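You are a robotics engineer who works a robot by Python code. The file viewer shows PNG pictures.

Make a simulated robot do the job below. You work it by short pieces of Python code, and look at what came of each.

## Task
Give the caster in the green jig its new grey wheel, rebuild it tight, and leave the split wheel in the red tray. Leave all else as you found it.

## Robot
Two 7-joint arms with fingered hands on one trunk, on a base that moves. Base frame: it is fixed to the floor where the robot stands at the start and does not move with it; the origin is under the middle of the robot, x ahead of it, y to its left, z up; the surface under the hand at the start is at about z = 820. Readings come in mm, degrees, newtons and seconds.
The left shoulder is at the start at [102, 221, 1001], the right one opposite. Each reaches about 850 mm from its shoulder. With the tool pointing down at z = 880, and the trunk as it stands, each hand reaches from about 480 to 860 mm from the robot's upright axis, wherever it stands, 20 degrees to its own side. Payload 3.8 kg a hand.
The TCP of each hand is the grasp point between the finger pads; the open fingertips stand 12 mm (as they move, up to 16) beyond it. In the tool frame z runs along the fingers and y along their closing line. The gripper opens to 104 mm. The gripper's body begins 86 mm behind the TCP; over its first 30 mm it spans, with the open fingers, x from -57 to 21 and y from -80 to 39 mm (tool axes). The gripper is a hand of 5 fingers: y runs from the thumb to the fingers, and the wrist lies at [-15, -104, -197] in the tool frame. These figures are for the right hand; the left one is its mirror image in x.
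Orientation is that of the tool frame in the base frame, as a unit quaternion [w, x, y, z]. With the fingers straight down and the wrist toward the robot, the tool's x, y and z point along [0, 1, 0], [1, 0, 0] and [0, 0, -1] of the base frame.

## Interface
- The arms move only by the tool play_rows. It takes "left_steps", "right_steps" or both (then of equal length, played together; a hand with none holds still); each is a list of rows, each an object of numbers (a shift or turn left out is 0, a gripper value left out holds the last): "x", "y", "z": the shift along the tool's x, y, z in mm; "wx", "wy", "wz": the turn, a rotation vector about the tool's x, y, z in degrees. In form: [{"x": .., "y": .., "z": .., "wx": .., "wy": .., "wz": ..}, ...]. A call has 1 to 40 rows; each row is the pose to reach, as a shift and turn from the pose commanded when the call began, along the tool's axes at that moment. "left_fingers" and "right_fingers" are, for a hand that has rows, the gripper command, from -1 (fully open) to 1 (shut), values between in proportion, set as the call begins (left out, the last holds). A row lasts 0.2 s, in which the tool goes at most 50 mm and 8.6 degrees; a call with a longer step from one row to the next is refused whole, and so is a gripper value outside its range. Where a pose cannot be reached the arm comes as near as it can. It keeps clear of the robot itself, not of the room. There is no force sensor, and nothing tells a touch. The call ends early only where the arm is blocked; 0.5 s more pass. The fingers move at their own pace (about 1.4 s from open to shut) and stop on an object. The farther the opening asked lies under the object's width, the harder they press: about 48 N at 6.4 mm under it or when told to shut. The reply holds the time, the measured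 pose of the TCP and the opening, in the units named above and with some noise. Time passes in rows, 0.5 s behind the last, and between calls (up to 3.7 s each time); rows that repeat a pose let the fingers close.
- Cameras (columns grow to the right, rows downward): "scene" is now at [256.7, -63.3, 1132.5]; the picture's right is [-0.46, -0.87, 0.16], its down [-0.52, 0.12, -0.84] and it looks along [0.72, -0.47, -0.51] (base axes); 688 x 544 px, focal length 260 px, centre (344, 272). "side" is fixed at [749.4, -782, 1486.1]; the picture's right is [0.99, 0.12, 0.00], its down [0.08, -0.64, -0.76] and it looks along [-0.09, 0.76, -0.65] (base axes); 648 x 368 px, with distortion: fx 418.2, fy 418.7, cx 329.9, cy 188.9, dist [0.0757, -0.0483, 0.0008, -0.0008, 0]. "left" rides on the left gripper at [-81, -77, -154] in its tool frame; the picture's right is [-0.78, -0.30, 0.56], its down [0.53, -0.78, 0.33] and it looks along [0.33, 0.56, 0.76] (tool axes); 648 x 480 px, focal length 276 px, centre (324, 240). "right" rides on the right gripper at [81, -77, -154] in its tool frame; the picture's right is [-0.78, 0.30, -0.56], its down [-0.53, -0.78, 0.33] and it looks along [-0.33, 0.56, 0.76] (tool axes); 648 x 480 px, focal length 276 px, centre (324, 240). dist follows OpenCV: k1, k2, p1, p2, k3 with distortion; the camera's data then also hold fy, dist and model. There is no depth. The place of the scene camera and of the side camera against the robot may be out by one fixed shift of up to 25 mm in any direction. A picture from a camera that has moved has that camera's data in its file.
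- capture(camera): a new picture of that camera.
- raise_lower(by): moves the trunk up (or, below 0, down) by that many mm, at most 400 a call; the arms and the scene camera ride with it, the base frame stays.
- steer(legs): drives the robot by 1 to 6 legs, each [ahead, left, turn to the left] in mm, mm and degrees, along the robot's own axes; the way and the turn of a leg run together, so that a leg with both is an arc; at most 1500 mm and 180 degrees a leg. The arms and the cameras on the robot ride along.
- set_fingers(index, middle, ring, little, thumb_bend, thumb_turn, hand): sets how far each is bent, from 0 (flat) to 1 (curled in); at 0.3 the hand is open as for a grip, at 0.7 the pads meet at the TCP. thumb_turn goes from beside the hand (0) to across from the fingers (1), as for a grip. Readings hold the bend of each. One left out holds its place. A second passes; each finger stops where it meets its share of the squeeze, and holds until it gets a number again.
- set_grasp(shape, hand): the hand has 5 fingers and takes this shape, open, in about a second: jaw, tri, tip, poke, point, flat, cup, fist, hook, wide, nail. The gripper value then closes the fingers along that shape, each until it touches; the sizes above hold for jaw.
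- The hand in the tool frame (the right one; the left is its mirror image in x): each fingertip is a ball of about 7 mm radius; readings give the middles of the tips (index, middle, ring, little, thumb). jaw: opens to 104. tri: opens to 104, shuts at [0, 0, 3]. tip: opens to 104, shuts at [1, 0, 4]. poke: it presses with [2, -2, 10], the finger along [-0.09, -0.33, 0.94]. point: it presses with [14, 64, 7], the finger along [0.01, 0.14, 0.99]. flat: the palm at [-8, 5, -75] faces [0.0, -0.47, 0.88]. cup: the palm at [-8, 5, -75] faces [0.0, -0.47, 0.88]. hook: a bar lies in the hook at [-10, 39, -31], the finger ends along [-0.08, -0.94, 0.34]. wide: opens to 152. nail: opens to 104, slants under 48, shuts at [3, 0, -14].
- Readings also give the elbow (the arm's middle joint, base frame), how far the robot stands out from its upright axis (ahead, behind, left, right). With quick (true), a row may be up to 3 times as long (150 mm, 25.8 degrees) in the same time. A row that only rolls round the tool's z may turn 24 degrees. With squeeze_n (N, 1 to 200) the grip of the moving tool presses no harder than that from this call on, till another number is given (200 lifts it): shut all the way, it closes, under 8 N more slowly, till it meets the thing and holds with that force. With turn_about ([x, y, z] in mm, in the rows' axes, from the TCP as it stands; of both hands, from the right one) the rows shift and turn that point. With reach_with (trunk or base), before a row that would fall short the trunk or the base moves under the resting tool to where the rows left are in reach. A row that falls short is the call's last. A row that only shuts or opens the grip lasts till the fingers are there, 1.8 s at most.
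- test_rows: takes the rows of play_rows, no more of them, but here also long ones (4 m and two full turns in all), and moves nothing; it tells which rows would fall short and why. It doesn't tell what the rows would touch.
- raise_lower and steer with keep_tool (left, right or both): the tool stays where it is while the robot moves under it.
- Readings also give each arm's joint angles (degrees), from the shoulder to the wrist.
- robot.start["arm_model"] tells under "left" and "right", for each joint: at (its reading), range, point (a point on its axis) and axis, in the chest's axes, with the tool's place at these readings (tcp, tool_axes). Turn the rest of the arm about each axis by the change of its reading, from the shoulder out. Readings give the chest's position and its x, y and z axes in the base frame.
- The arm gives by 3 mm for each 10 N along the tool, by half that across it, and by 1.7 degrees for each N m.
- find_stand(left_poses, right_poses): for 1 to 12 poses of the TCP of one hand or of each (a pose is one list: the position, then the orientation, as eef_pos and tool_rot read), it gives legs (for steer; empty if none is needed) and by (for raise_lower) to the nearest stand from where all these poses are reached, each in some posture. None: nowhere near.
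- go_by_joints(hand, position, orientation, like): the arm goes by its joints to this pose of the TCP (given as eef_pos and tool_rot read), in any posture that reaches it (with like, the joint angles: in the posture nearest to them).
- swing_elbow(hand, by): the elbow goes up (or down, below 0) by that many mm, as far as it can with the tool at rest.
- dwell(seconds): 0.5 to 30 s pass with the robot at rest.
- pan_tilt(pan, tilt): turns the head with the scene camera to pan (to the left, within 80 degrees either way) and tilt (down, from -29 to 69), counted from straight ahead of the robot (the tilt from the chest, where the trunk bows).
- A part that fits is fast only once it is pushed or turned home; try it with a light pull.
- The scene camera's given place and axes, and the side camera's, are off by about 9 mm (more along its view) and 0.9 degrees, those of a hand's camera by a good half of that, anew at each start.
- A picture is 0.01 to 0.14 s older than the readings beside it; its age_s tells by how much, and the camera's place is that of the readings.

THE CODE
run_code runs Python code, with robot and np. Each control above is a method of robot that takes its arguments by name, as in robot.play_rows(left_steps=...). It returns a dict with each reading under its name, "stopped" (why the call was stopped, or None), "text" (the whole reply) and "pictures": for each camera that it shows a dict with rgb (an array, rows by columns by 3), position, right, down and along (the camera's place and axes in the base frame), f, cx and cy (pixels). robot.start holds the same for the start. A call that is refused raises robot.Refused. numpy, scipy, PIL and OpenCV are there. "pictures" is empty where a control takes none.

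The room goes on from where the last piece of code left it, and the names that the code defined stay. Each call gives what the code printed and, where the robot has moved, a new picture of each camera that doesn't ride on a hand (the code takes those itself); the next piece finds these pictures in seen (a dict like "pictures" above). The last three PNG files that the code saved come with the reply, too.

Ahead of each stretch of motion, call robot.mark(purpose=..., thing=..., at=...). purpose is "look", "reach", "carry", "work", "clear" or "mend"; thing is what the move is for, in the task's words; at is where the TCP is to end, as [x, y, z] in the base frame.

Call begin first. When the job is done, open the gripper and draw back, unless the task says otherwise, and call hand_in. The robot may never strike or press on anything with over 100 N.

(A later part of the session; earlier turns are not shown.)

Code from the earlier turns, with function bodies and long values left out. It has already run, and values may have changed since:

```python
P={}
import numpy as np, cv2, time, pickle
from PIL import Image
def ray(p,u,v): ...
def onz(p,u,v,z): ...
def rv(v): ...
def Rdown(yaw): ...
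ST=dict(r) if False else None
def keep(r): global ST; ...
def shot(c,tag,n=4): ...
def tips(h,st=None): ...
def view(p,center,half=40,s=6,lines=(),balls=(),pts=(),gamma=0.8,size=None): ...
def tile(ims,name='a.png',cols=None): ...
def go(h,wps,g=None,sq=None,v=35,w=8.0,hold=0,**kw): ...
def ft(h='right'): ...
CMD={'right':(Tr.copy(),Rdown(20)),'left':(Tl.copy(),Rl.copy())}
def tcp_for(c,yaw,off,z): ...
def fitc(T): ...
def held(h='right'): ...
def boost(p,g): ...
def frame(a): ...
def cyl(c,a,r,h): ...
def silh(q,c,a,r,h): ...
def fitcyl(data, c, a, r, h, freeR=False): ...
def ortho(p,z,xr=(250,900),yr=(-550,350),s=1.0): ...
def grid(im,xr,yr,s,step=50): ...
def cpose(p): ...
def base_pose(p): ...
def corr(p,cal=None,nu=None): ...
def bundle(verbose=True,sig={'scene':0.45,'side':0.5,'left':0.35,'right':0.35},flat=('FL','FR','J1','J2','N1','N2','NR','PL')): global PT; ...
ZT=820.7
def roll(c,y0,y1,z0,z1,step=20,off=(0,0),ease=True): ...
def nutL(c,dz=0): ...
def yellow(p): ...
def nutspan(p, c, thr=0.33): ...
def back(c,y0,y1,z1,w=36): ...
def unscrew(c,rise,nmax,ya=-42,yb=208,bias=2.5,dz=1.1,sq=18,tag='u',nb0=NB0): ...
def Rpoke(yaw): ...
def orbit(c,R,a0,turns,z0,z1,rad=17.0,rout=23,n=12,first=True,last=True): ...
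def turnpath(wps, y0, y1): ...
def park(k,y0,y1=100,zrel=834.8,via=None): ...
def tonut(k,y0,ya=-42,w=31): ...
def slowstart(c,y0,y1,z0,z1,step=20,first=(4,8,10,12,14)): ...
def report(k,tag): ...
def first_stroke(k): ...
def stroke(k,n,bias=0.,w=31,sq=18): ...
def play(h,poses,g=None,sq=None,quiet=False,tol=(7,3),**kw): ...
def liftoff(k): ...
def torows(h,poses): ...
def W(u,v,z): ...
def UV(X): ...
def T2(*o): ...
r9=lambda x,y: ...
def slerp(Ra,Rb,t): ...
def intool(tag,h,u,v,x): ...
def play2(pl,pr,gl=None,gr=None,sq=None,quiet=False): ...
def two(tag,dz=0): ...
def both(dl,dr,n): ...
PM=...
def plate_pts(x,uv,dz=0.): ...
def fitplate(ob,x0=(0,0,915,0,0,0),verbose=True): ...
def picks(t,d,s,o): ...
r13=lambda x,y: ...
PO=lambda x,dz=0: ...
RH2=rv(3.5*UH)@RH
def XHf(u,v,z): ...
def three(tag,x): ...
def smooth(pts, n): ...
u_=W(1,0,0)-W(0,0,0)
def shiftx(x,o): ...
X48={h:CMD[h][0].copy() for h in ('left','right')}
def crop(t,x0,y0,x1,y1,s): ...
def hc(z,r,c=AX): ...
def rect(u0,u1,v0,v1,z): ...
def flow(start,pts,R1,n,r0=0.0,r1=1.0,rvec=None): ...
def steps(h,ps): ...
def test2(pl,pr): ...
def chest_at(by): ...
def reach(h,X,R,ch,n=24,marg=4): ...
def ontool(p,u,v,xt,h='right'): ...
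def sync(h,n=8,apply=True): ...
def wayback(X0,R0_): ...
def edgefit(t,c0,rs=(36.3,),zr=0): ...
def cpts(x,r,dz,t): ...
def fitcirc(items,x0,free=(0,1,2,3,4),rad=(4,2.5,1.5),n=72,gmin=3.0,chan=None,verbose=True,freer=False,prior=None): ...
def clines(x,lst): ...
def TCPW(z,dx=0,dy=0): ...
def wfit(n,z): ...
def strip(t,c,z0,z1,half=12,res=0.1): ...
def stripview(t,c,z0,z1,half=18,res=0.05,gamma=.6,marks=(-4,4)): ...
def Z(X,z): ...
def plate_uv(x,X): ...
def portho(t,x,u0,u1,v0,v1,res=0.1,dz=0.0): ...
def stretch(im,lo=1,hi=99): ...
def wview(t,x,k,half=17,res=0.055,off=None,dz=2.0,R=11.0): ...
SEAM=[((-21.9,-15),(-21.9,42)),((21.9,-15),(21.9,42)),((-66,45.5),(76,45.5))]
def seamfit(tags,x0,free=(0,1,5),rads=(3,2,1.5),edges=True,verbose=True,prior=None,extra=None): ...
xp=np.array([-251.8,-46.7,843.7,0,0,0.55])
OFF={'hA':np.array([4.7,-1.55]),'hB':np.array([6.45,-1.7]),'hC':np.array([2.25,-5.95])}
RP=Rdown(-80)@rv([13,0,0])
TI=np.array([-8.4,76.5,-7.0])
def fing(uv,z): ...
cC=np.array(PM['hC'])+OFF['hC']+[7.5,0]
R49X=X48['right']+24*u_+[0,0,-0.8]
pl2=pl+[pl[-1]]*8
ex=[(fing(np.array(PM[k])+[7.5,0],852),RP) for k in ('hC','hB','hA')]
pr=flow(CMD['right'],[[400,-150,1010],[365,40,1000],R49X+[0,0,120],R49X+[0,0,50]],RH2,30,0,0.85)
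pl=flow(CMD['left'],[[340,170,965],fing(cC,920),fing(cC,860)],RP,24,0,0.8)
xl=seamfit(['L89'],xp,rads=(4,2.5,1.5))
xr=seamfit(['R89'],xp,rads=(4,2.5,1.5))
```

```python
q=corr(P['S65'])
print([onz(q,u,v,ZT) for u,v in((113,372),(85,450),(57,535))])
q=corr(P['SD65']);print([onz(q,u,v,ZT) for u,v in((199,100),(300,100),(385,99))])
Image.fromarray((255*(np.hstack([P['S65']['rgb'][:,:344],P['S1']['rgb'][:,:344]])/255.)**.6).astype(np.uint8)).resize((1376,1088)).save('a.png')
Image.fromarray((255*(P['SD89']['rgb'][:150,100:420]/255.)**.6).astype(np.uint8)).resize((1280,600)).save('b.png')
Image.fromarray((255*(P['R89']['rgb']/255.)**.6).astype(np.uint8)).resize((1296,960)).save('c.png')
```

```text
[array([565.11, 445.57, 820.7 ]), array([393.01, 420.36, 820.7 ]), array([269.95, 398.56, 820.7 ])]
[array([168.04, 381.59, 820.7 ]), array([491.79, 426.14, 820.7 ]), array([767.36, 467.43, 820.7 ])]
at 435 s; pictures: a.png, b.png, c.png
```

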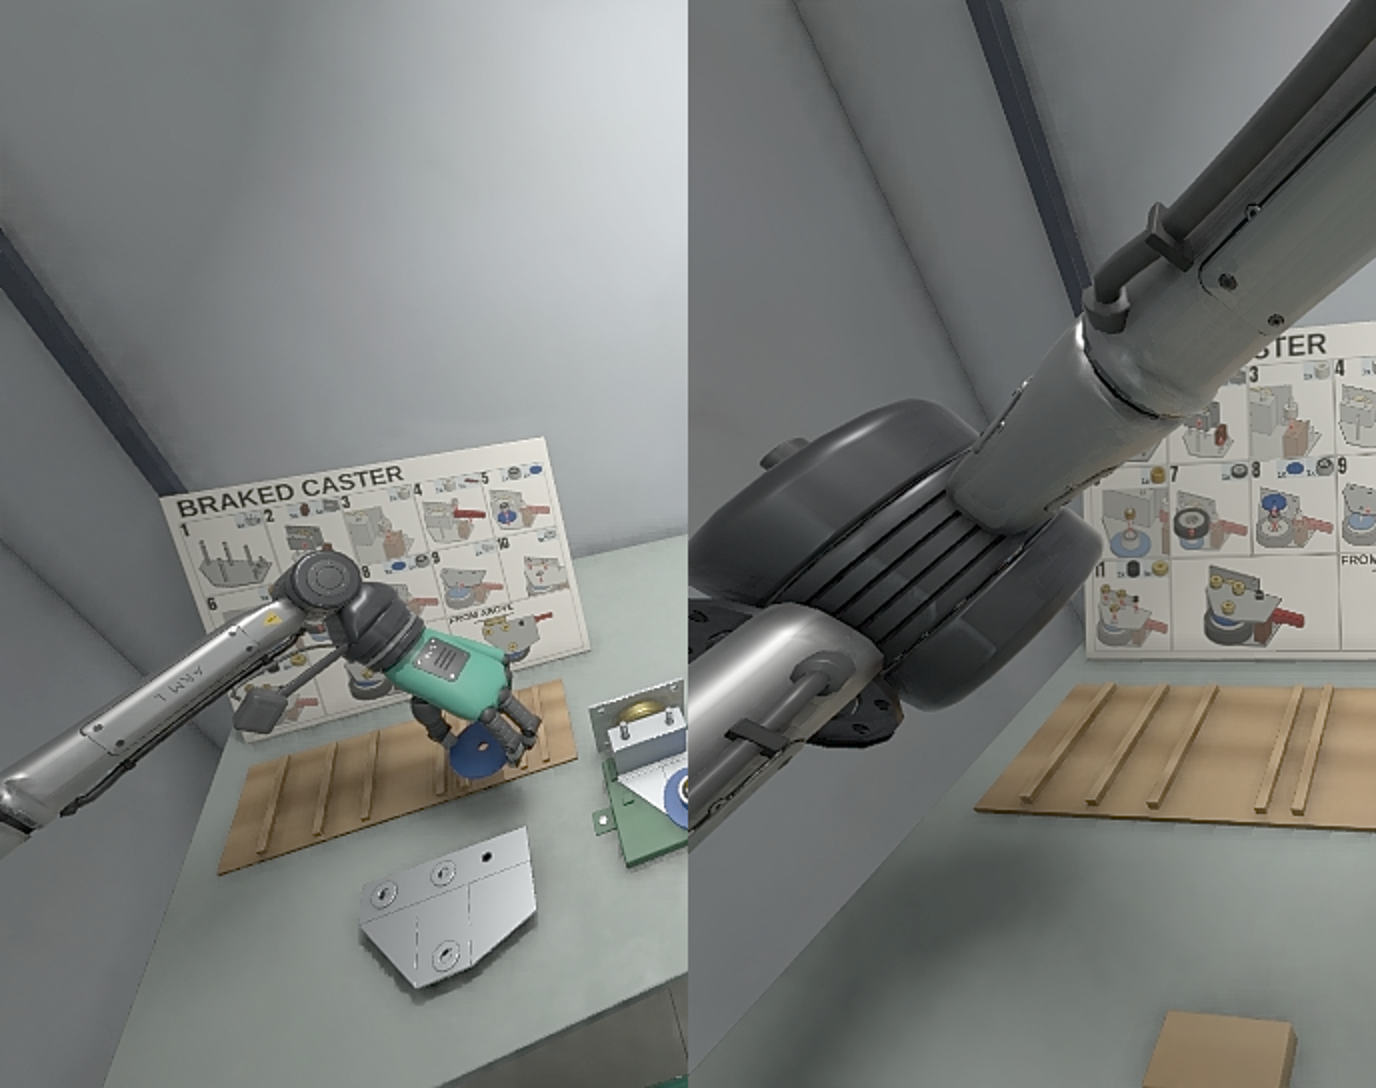

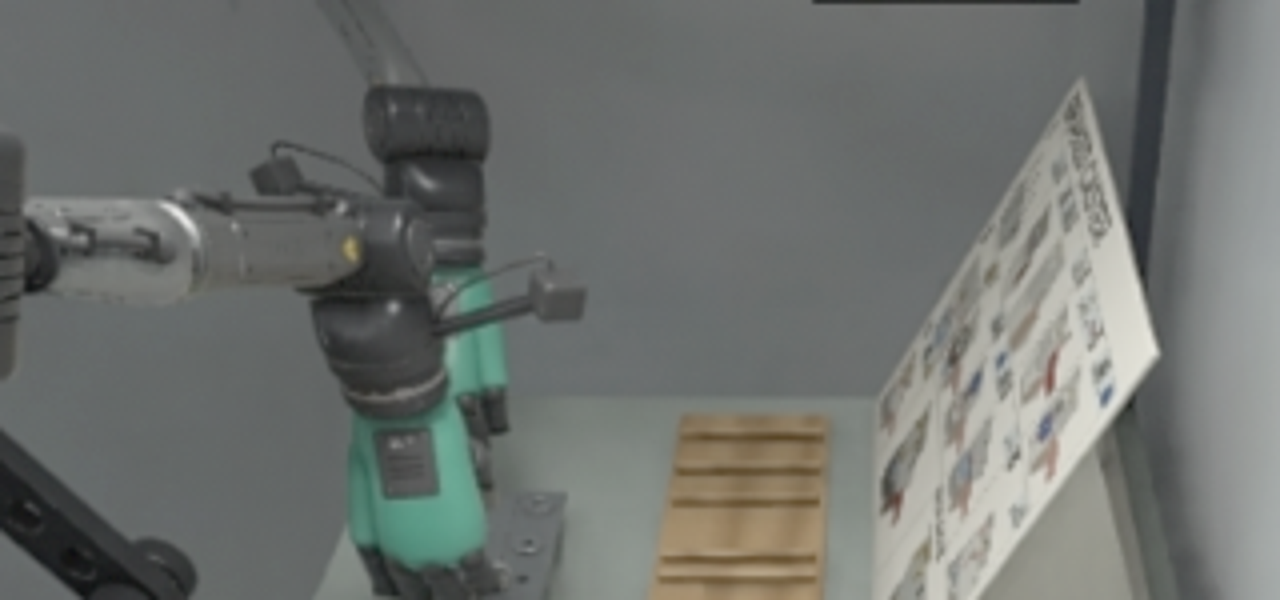

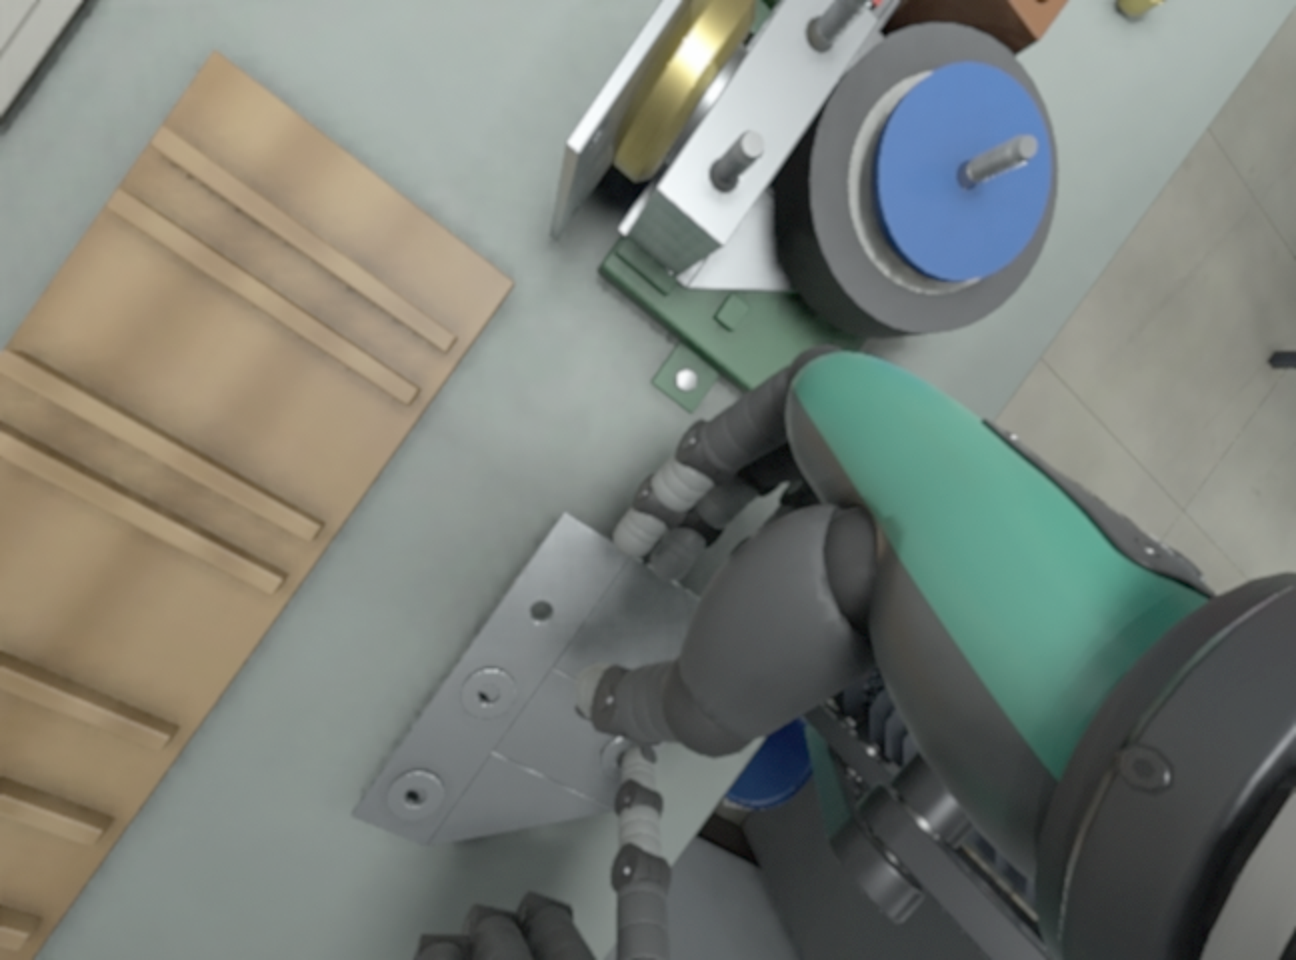

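```python
def onwall(t,u,v,gap):
    o,d=ray(corr(P[t]),u,v);n=np.array([0.991,0.132,0]);c=n@np.array([877+gap,-338,0]);return o+d*(c-n@o)/(n@d)
for gap in (0,40,80):
    pts=[onwall('S65',0,272,gap),onwall('S65',111,374,gap),onwall('S1',53,0,gap),onwall('S1',150,210,gap)]
    print(gap,np.round(pts),[round(p[1]-0.133*(p[0]-71)) for p in pts])
```

```text
0 [[ 745.  656. 1026.]
 [ 746.  648.  580.]
 [ 746.  648. 1376.]
 [ 746.  648. 1006.]] [566, 559, 559, 559]
40 [[ 780.  694. 1005.]
 [ 781.  686.  535.]
 [ 780.  693. 1394.]
 [ 780.  693.  997.]] [600, 592, 598, 598]
80 [[ 814.  732.  985.]
 [ 816.  724.  490.]
 [ 814.  737. 1411.]
 [ 814.  737.  988.]] [634, 625, 638, 638]
at 435 s; pictures: none, as the robot has not moved
```

```python
robot.mark(purpose='mend',thing='washers, slide back over their holes in the side plate',at=[float(a) for a in fing(cC,851.3)])
go('left',[(fing(cC,855),None,2.5),(fing(cC,851.3),None,1.25)]);print(tips('left')[0],ST['left_fingertips'][0])
def wcheck(n,k,off=None):
    shot('left','L'+n,6);shot('right','R'+n,6)
    xl=seamfit(['L'+n],xp,rads=(4,2.5,1.5));xr=seamfit(['R'+n],xp,rads=(4,2.5,1.5),free=(0,1,3,5))
    c=plate_pts(xp,PM[k])[0]
    tile([wview('L'+n,xl,k,off=off,half=19,res=0.06),wview('R'+n,xr,k,off=off,half=19,res=0.06),view(P['L'+n],c,35,9,gamma=.7)],'a.png')
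    return xl,xr
xl,xr=wcheck('90','hC',OFF['hC'])
```

```text
left t 436.5 pos [280.7 214.6 861.3] yaw -80.5 err [-0.37  0.75 -0.39] [-0.3  -0.21 -0.32] w 89.3 
[285.14 132.8  852.62] [-9.4, 81.3, -9.4]
plate ['L90'] [-254.    -43.79  843.7     0.      0.      0.61] n [12, 9, 6, 11, 18] med 0.25
plate ['R90'] [-251.55  -47.09  843.7    -0.18    0.      0.72] n [8, 2, 41, 1, 3, 26, 10] med 0.10
at 436 s; pictures: scene, side, a.png
```

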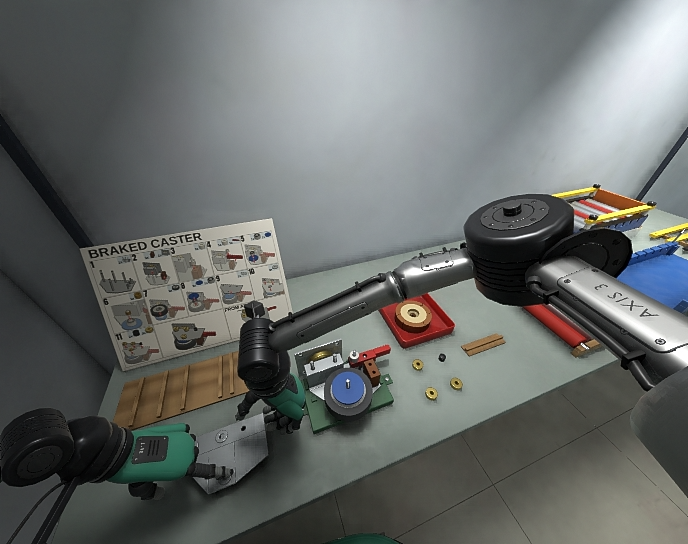

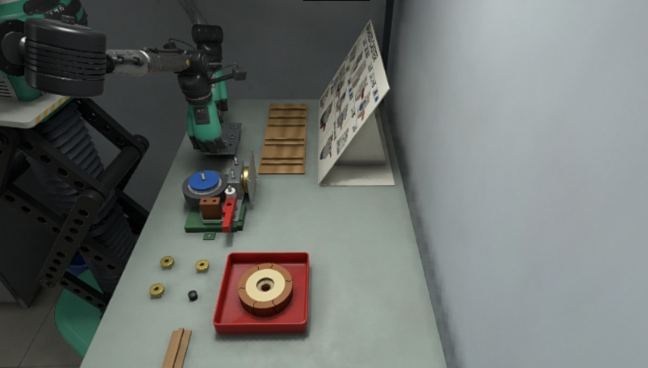

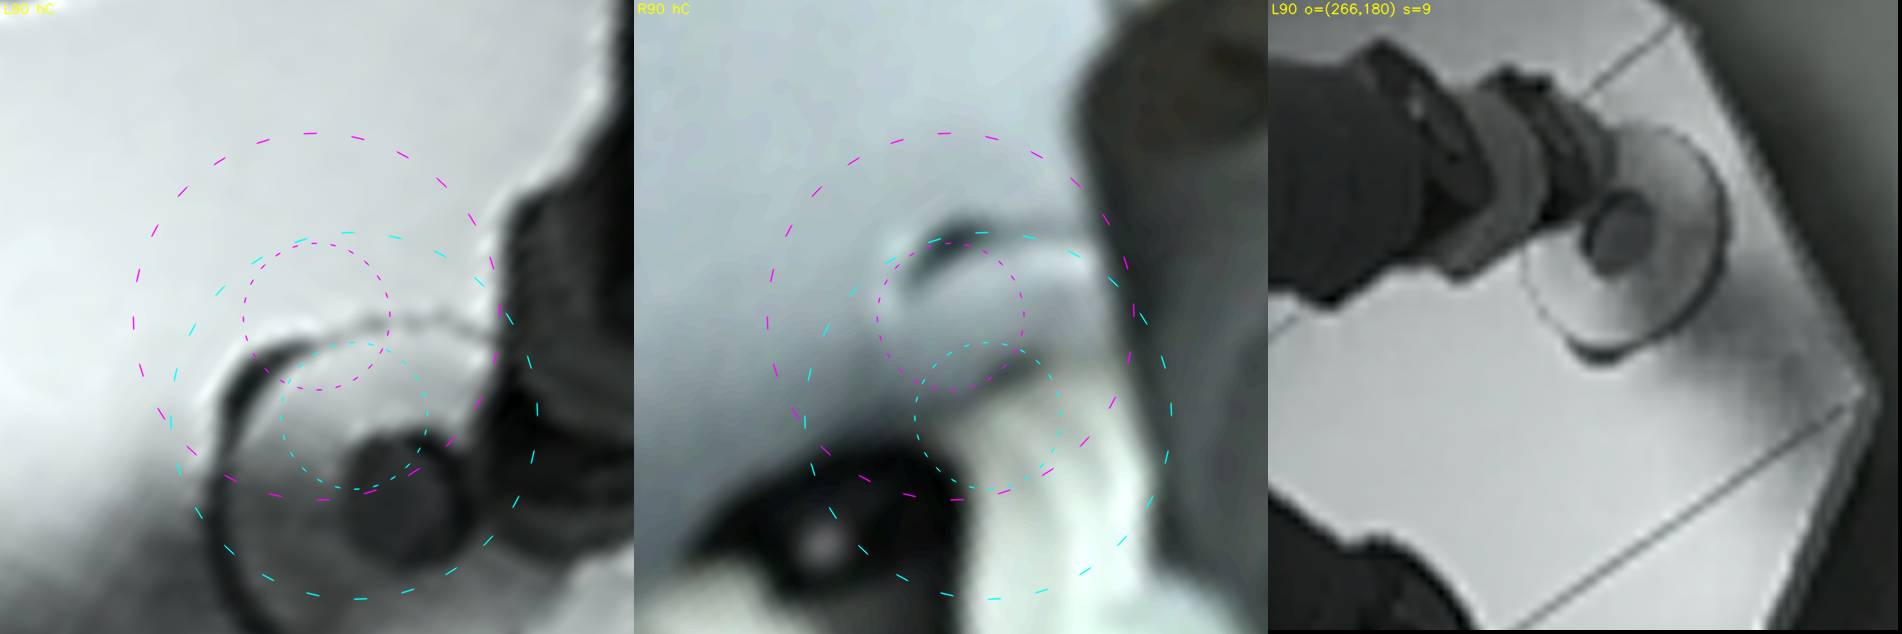

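```python
ft('left')
xL=np.array([-253.16,-48.73,843.7,0,0,0.76])
xl=seamfit(['L90'],xL,rads=(2.5,2,1.5))
tile([wview('L90',xl,'hC',off=OFF['hC'],half=19,res=0.06),wview('L89',xL,'hC',off=OFF['hC'],half=19,res=0.06),view(P['L90'],plate_pts(xp,(0,0))[0],53,6,gamma=.7,lines=[PO(xl)]+[plate_pts(xl,s) for s in SEAM],balls=tips('left')[:1])],'a.png')
```

```text
left tips [[-9.4, 81.3, -9.4], [10.4, -6.4, -57.7], [24.8, -9.5, -62.1], [37.5, -10.1, -66.4], [-0.5, -21.5, 2.4]] bend [0.12, 1.0, 1.0, 1.0, 0.59, 1.0] q [22.6, 74.9, -55.3, 125.7, -107.7, 52.3, 143.3]
plate ['L90'] [-253.94  -49.5   843.7     0.      0.      0.83] n [14, 9, 12, 1, 19] med 0.25
at 436 s; pictures: a.png
```

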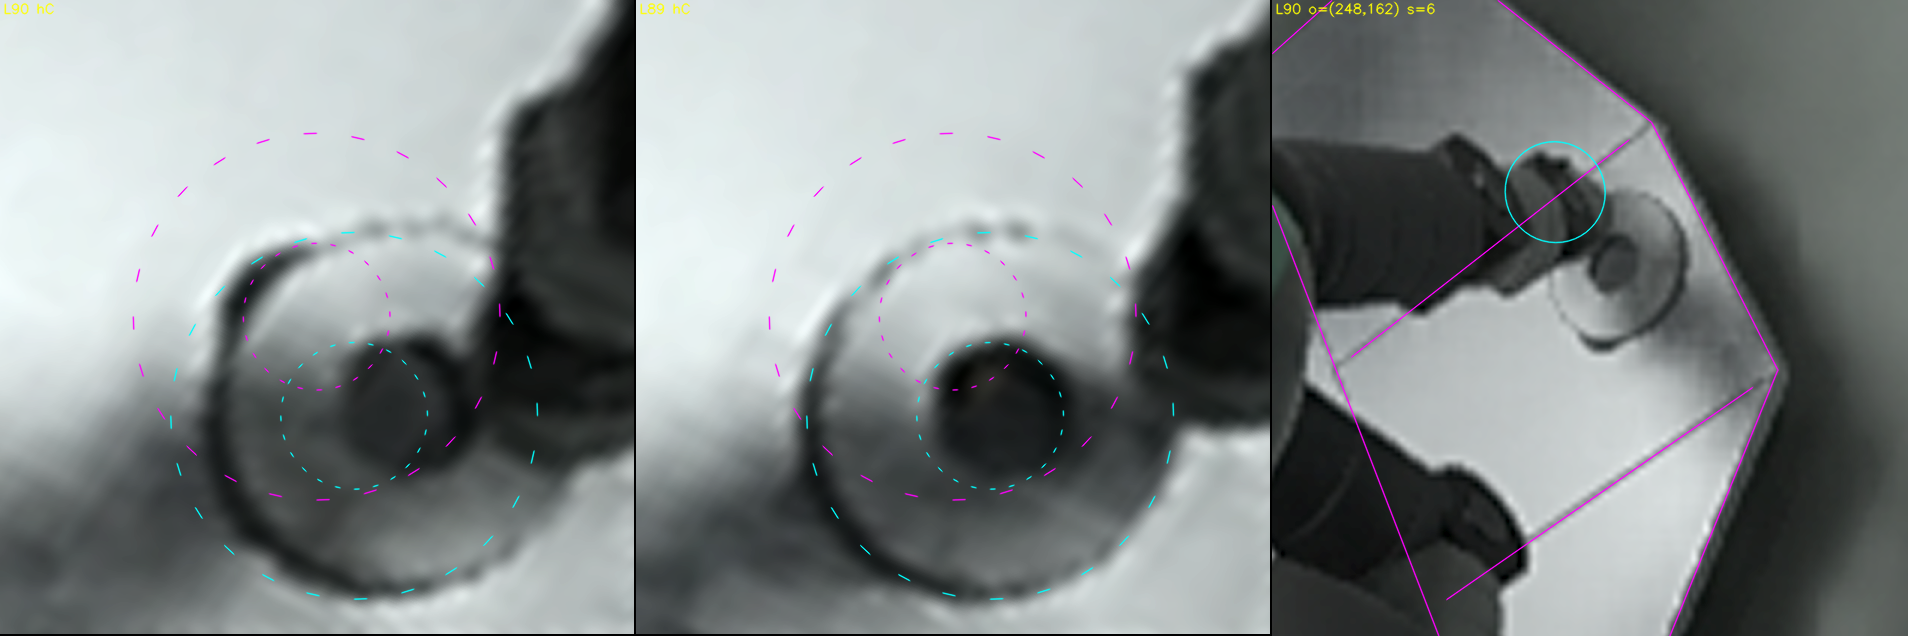

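```python
pu=plate_pts(xp,(1,0))[0]-plate_pts(xp,(0,0))[0];pv=plate_pts(xp,(0,1))[0]-plate_pts(xp,(0,0))[0]
def drag(du,dv,dz=0,v=1.3): 
    go('left',[(CMD['left'][0]+du*pu+dv*pv+[0,0,dz],None,v)]);print('tip',ST['left_fingertips'][0],ST['left_bend'][0],plate_uv(xp,tips('left')[0]),tips('left')[0][2])
def wcheck(n,k,off=None):
    global xL
    shot('left','L'+n,6);shot('right','R'+n,6)
    xl=seamfit(['L'+n],xL,rads=(2.5,2,1.5),prior=(xL,[1.5,1.5,1,1,1,.3]));xr=seamfit(['R'+n],xp,rads=(2.5,1.5),free=(0,1,3,5))
    c=plate_pts(xp,PM[k])[0]
    tile([wview('L'+n,xl,k,off=off,half=19,res=0.06),wview('R'+n,xr,k,off=off,half=19,res=0.06),view(P['L'+n],c,53,6,gamma=.7,lines=[PO(xl)]+[plate_pts(xl,s) for s in SEAM])],'a.png')
    return xl,xr
drag(-4.85,5.5);xl,xr=wcheck('91','hC')
```

```text
left t 438.1 pos [286.  219.3 862.3] yaw -80.5 err [ 0.24 -0.18  0.61] [-0.3  -0.21 -0.32] w 85.2 
tip [-7.9, 77.0, -7.2] 0.17 [ 5.66 -0.13] 852.4182788296041
plate ['L91'] [-253.59  -48.3   843.7     0.      0.      0.78] n [17, 12, 18, 6, 20] med 0.16
plate ['R91'] [-251.46  -46.99  843.7    -0.13    0.      0.68] n [10, 2, 43, 1, 7, 25, 7] med 0.11
at 438 s; pictures: scene, side, a.png
```

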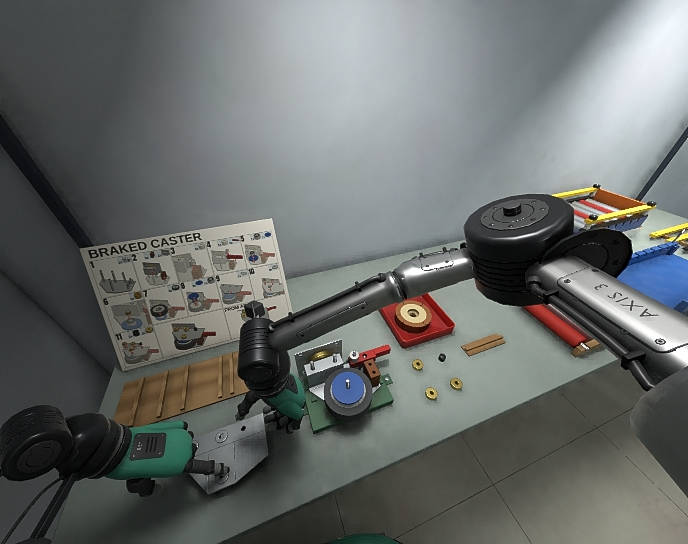

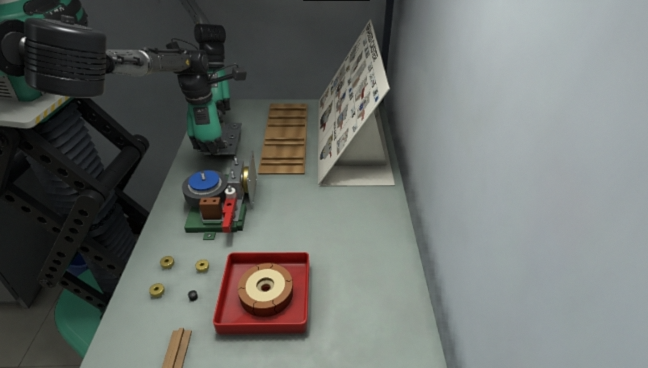

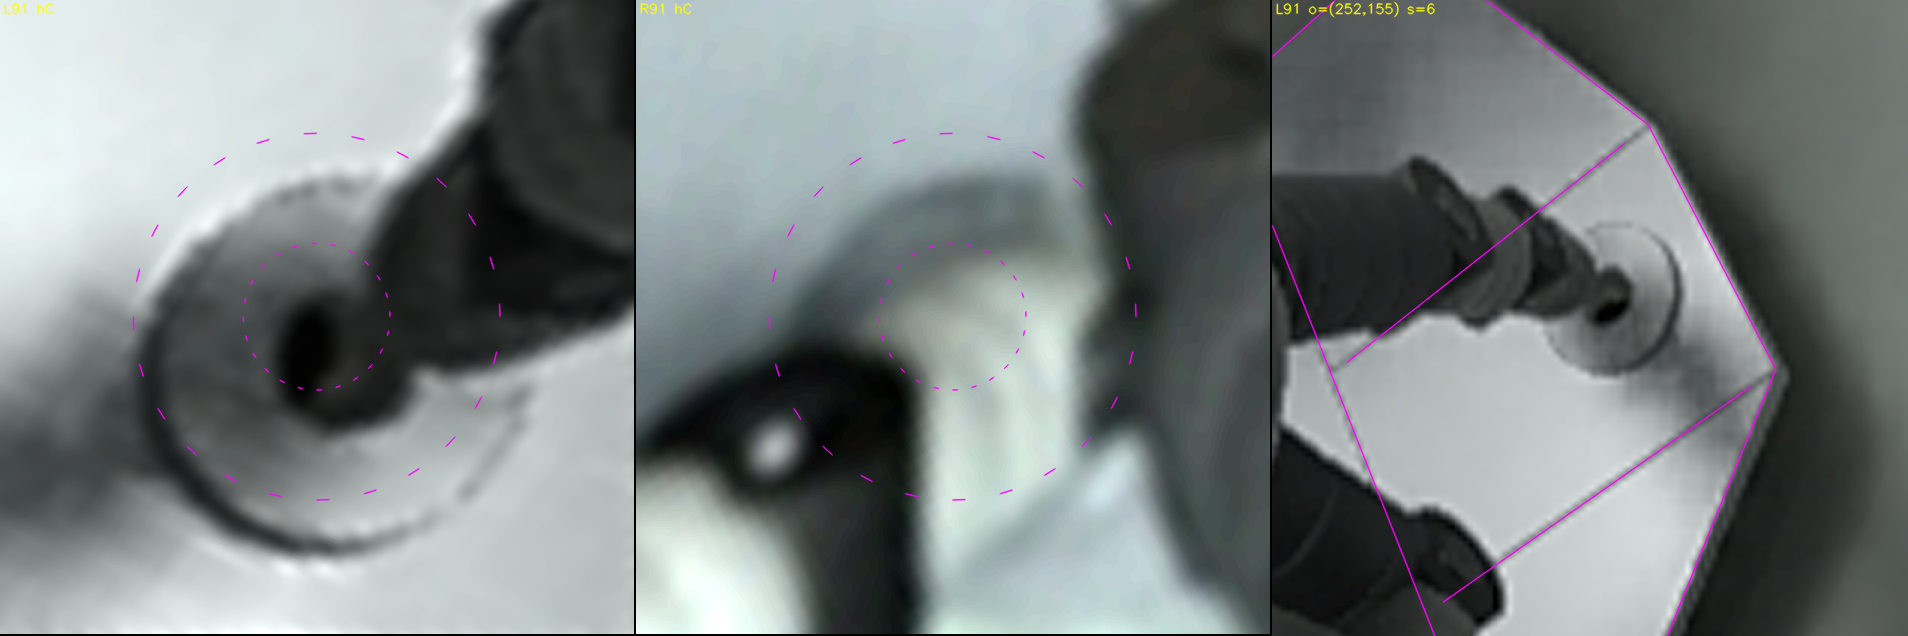

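```python
drag(-0.6,0.2,-0.5,v=0.8);drag(-1.4,2.7,0,v=1.0);xl,xr=wcheck('92','hC')
```

```text
left t 439.2 pos [286.4 220.3 860.4] yaw -80.5 err [ 0.53  0.19 -0.79] [-0.19 -0.2  -0.32] w 89.8 
tip [-8.1, 81.5, -9.4] 0.12 [9.59 0.29] 851.5144181179161
left t 440.6 pos [289.6 220.7 860.6] yaw -80.6 err [ 1.28 -1.2  -0.59] [-0.2  -0.07 -0.42] w 87.6 
tip [-8.0, 80.3, -8.5] 0.14 [8.3  3.43] 851.1050568796397
plate ['L92'] [-253.68  -48.6   843.7     0.      0.      0.76] n [18, 7, 22, 6, 24] med 0.29
plate ['R92'] [-251.56  -47.01  843.7    -0.19    0.      0.68] n [7, 2, 41, 5, 25, 6] med 0.09
at 441 s; pictures: scene, side, a.png
```

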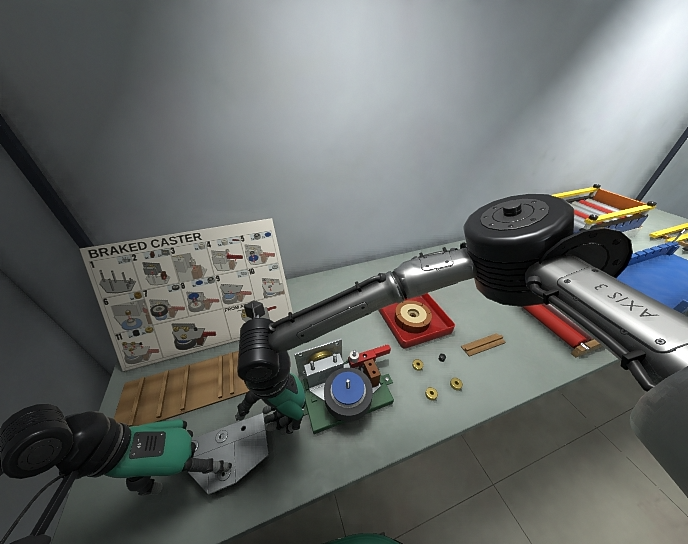

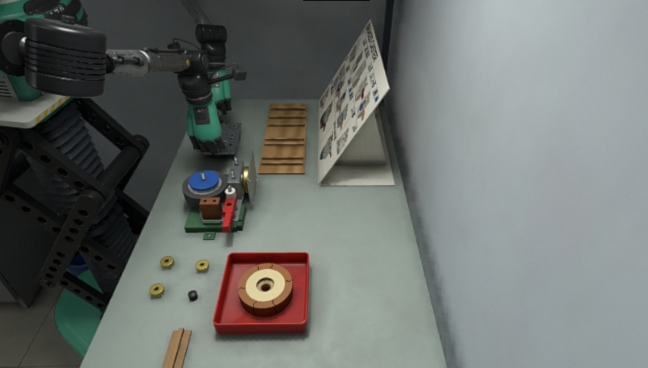

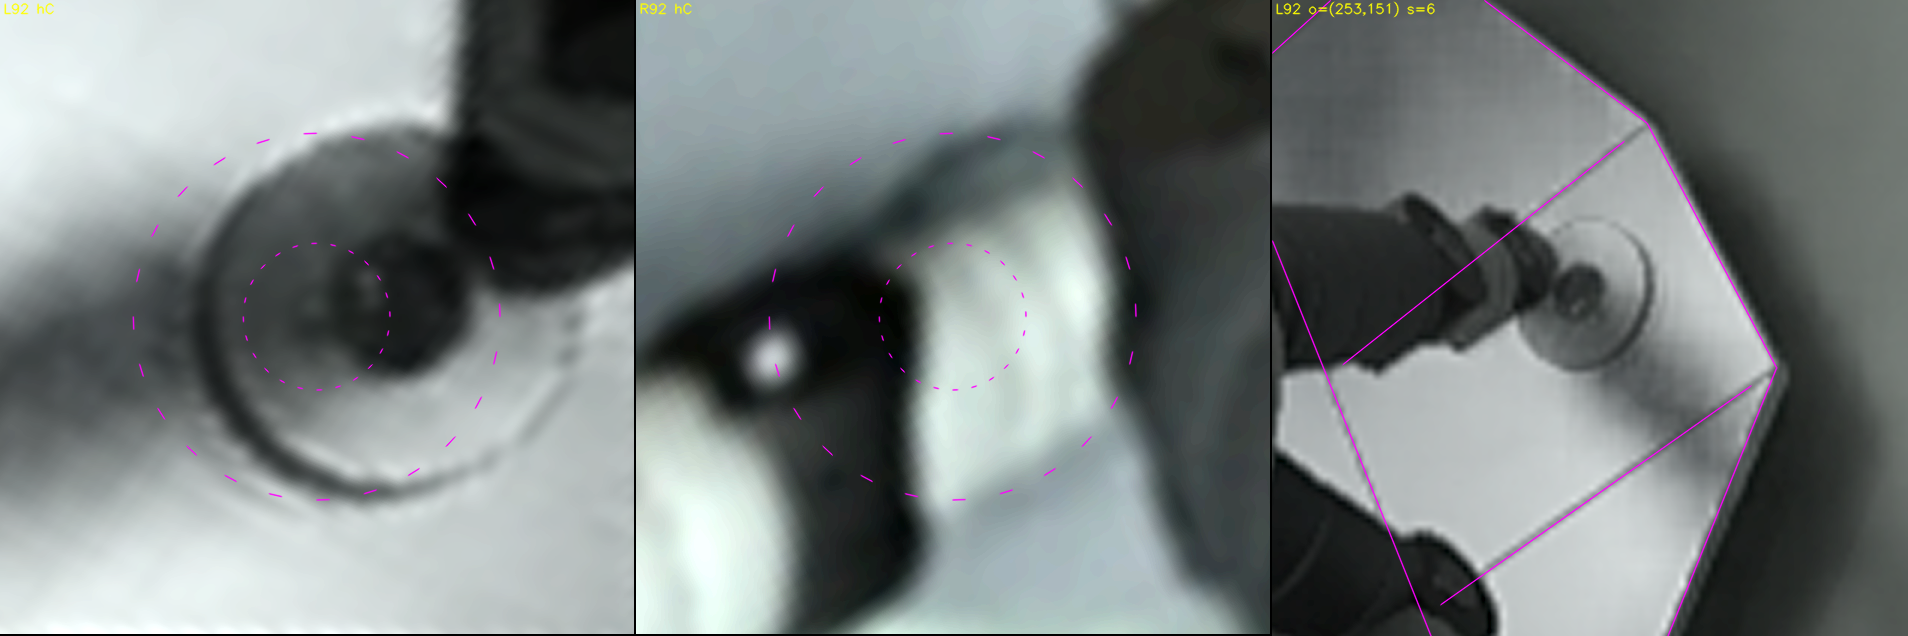

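```python
drag(-3.5,-0.1,0,v=0.9);xl,xr=wcheck('93','hC')
```

```text
left t 442.1 pos [288.5 225.3 861.4] yaw -80.4 err [ 0.81 -0.05  0.21] [-0.09  0.03 -0.18] w 84.8 
tip [-8.3, 77.3, -7.7] 0.17 [0.5  3.01] 851.637591065323
plate ['L93'] [-253.34  -48.76  843.7     0.      0.      0.73] n [18, 8, 25, 6, 22] med 0.19
plate ['R93'] [-251.5   -47.24  843.7    -0.17    0.      0.73] n [7, 2, 43, 6, 25, 6] med 0.10
at 443 s; pictures: scene, side, a.png
```

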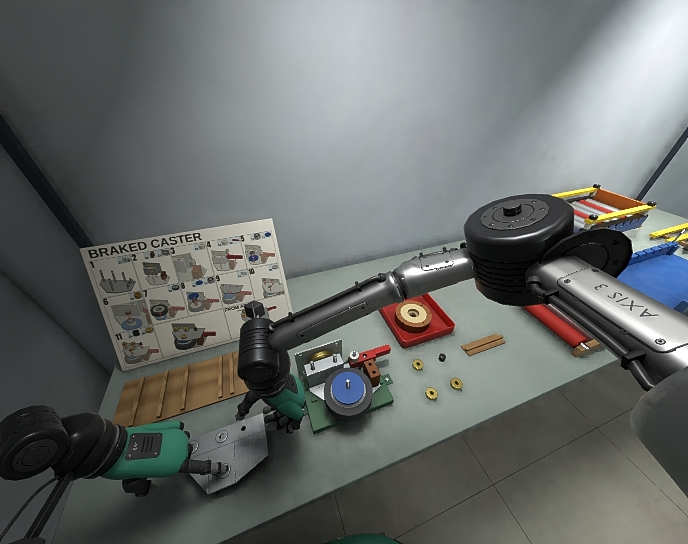

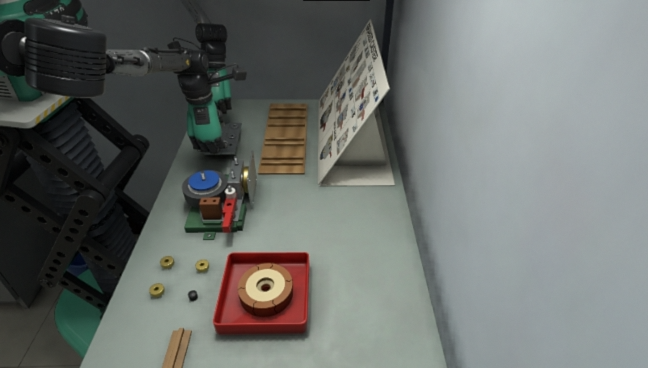

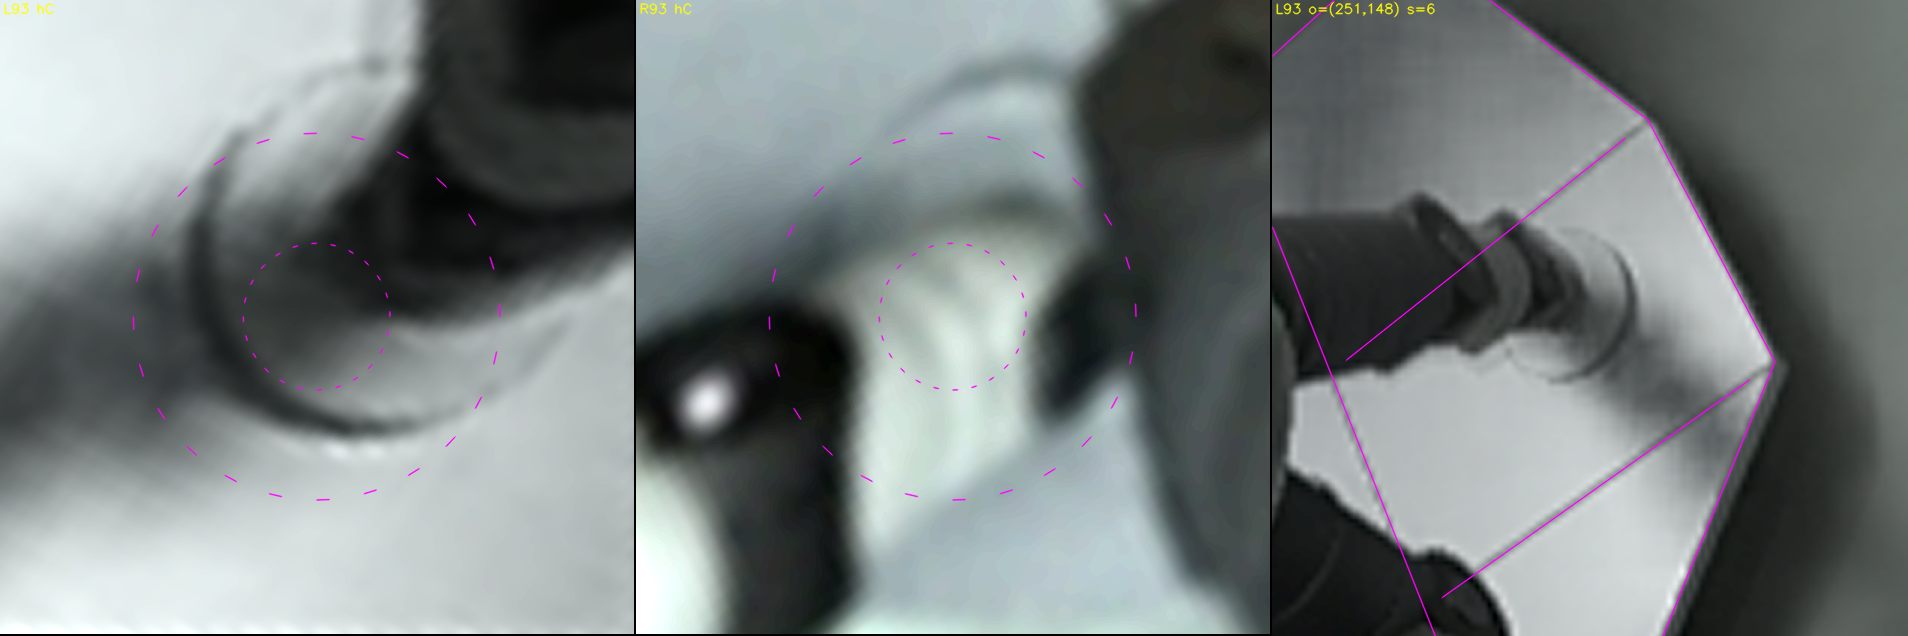

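```python
drag(-4.4,-4.0,-0.1,v=1.0);xl,xr=wcheck('94','hC')
```

```text
left t 444.1 pos [283.4 228.8 860.5] yaw -80.4 err [ 0.34 -0.28 -0.59] [-0.08 -0.09 -0.19] w 87.5 
tip [-8.1, 79.4, -8.6] 0.14 [-1.5  -1.25] 851.1428441422071
plate ['L94'] [-253.19  -49.61  843.7     0.      0.      0.74] n [17, 7, 23, 2, 22] med 0.22
plate ['R94'] [-251.29  -47.09  843.7     0.      0.      0.75] n [8, 3, 41, 7, 20, 8] med 0.10
at 444 s; pictures: scene, side, a.png
```

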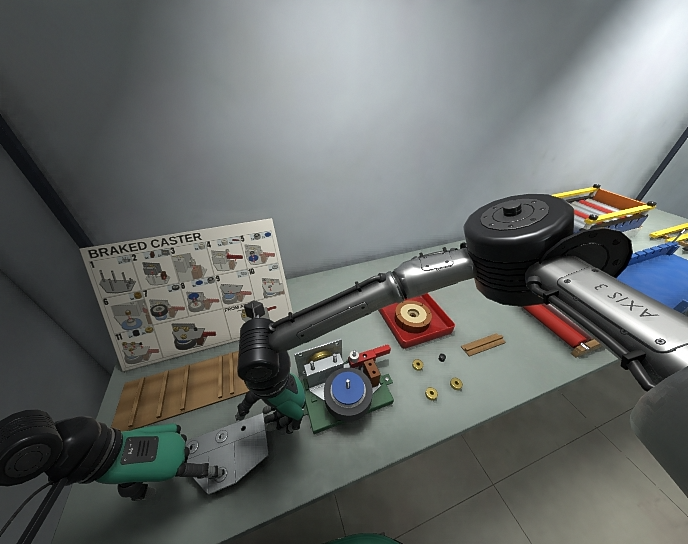

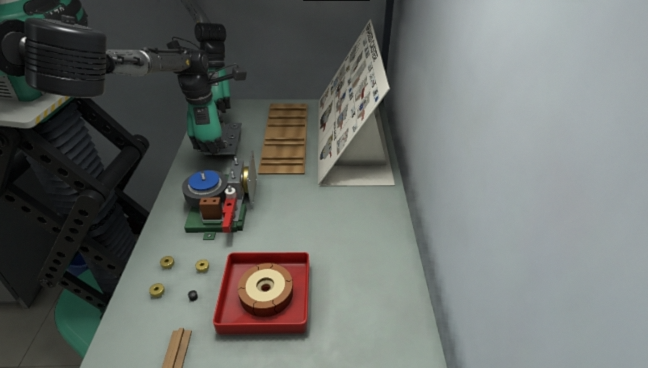

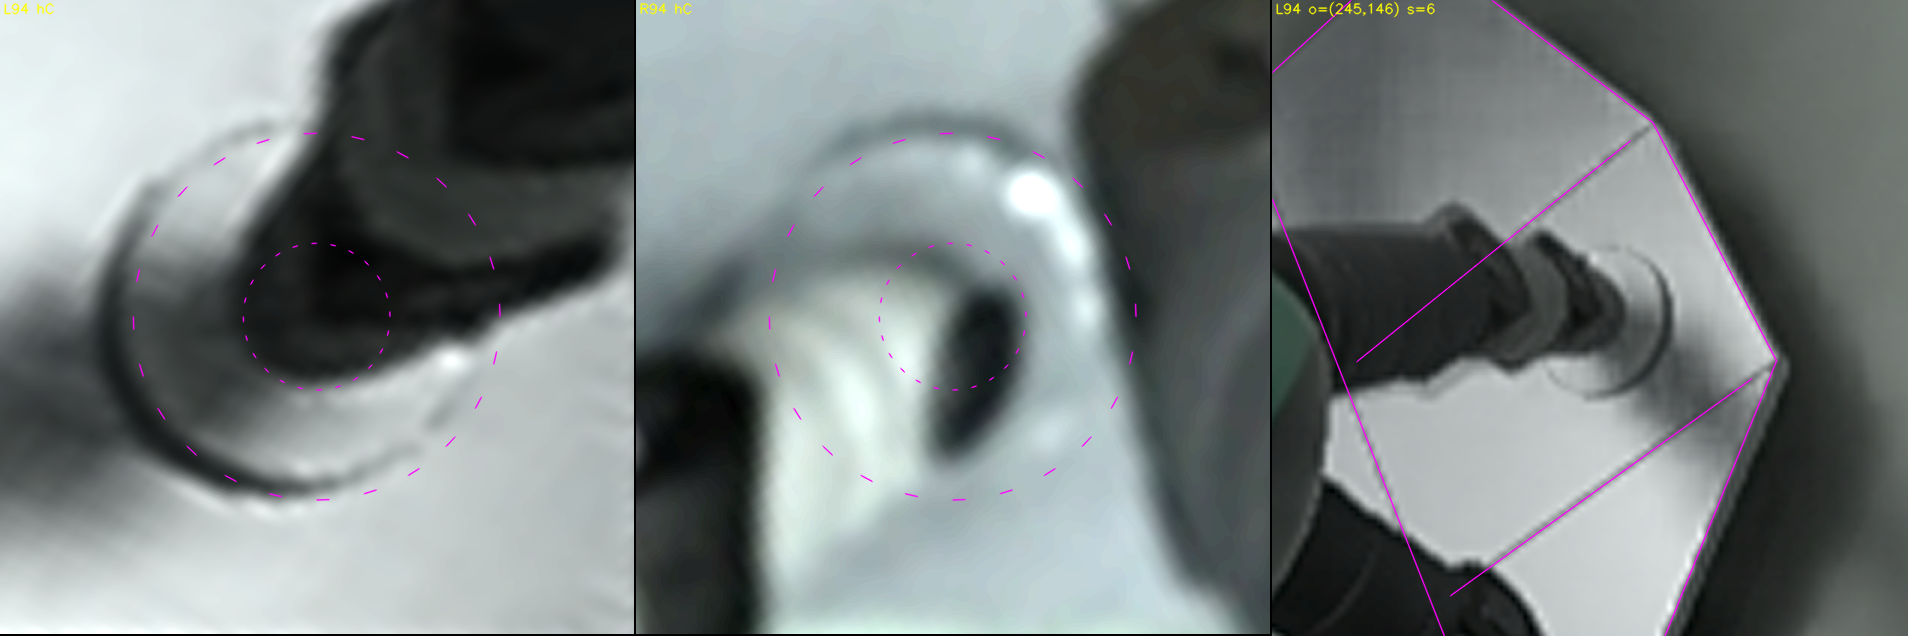

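```python
X=CMD['left'][0]
go('left',[(X+pu*2.6-pv*0.4+[0,0,1.2],None,1.5),(X+pu*3.2-pv*0.4+[0,0,3],None,1.9),(X+pu*6+pv*16+[0,0,16],None,10)]);ft('left')
xl,xr=wcheck('95','hC')
shot('scene','S95',8);xs=seamfit(['S95'],xp,rads=(2,1.5))
tile([wview('S95',xs,'hC',half=19,res=0.06)],'b.png')
```

```text
left t 445.9 pos [300.3 224.  876.8] yaw -80.5 err [ 0.51 -1.6  -0.29] [-0.09  0.04 -0.29] w 86.4 
left tips [[-9.0, 77.7, -6.6], [10.4, -6.4, -57.7], [24.8, -9.5, -62.1], [37.5, -10.1, -66.4], [-0.5, -21.5, 2.4]] bend [0.15, 1.0, 1.0, 1.0, 0.58, 1.0] q [24.7, 74.9, -53.2, 123.7, -103.2, 55.1, 140.3]
plate ['L95'] [-251.99  -47.64  843.7     0.      0.      0.23] n [19, 15, 34, 8, 23, 20] med 0.10
plate ['R95'] [-251.37  -46.98  843.7    -0.08    0.      0.75] n [9, 2, 38, 8, 24, 7] med 0.12
plate ['S95'] [-251.53  -46.84  843.7     0.      0.      0.66] n [12, 16, 36, 45, 27, 6] med 0.14
at 446 s; pictures: scene, side, a.png, b.png
```

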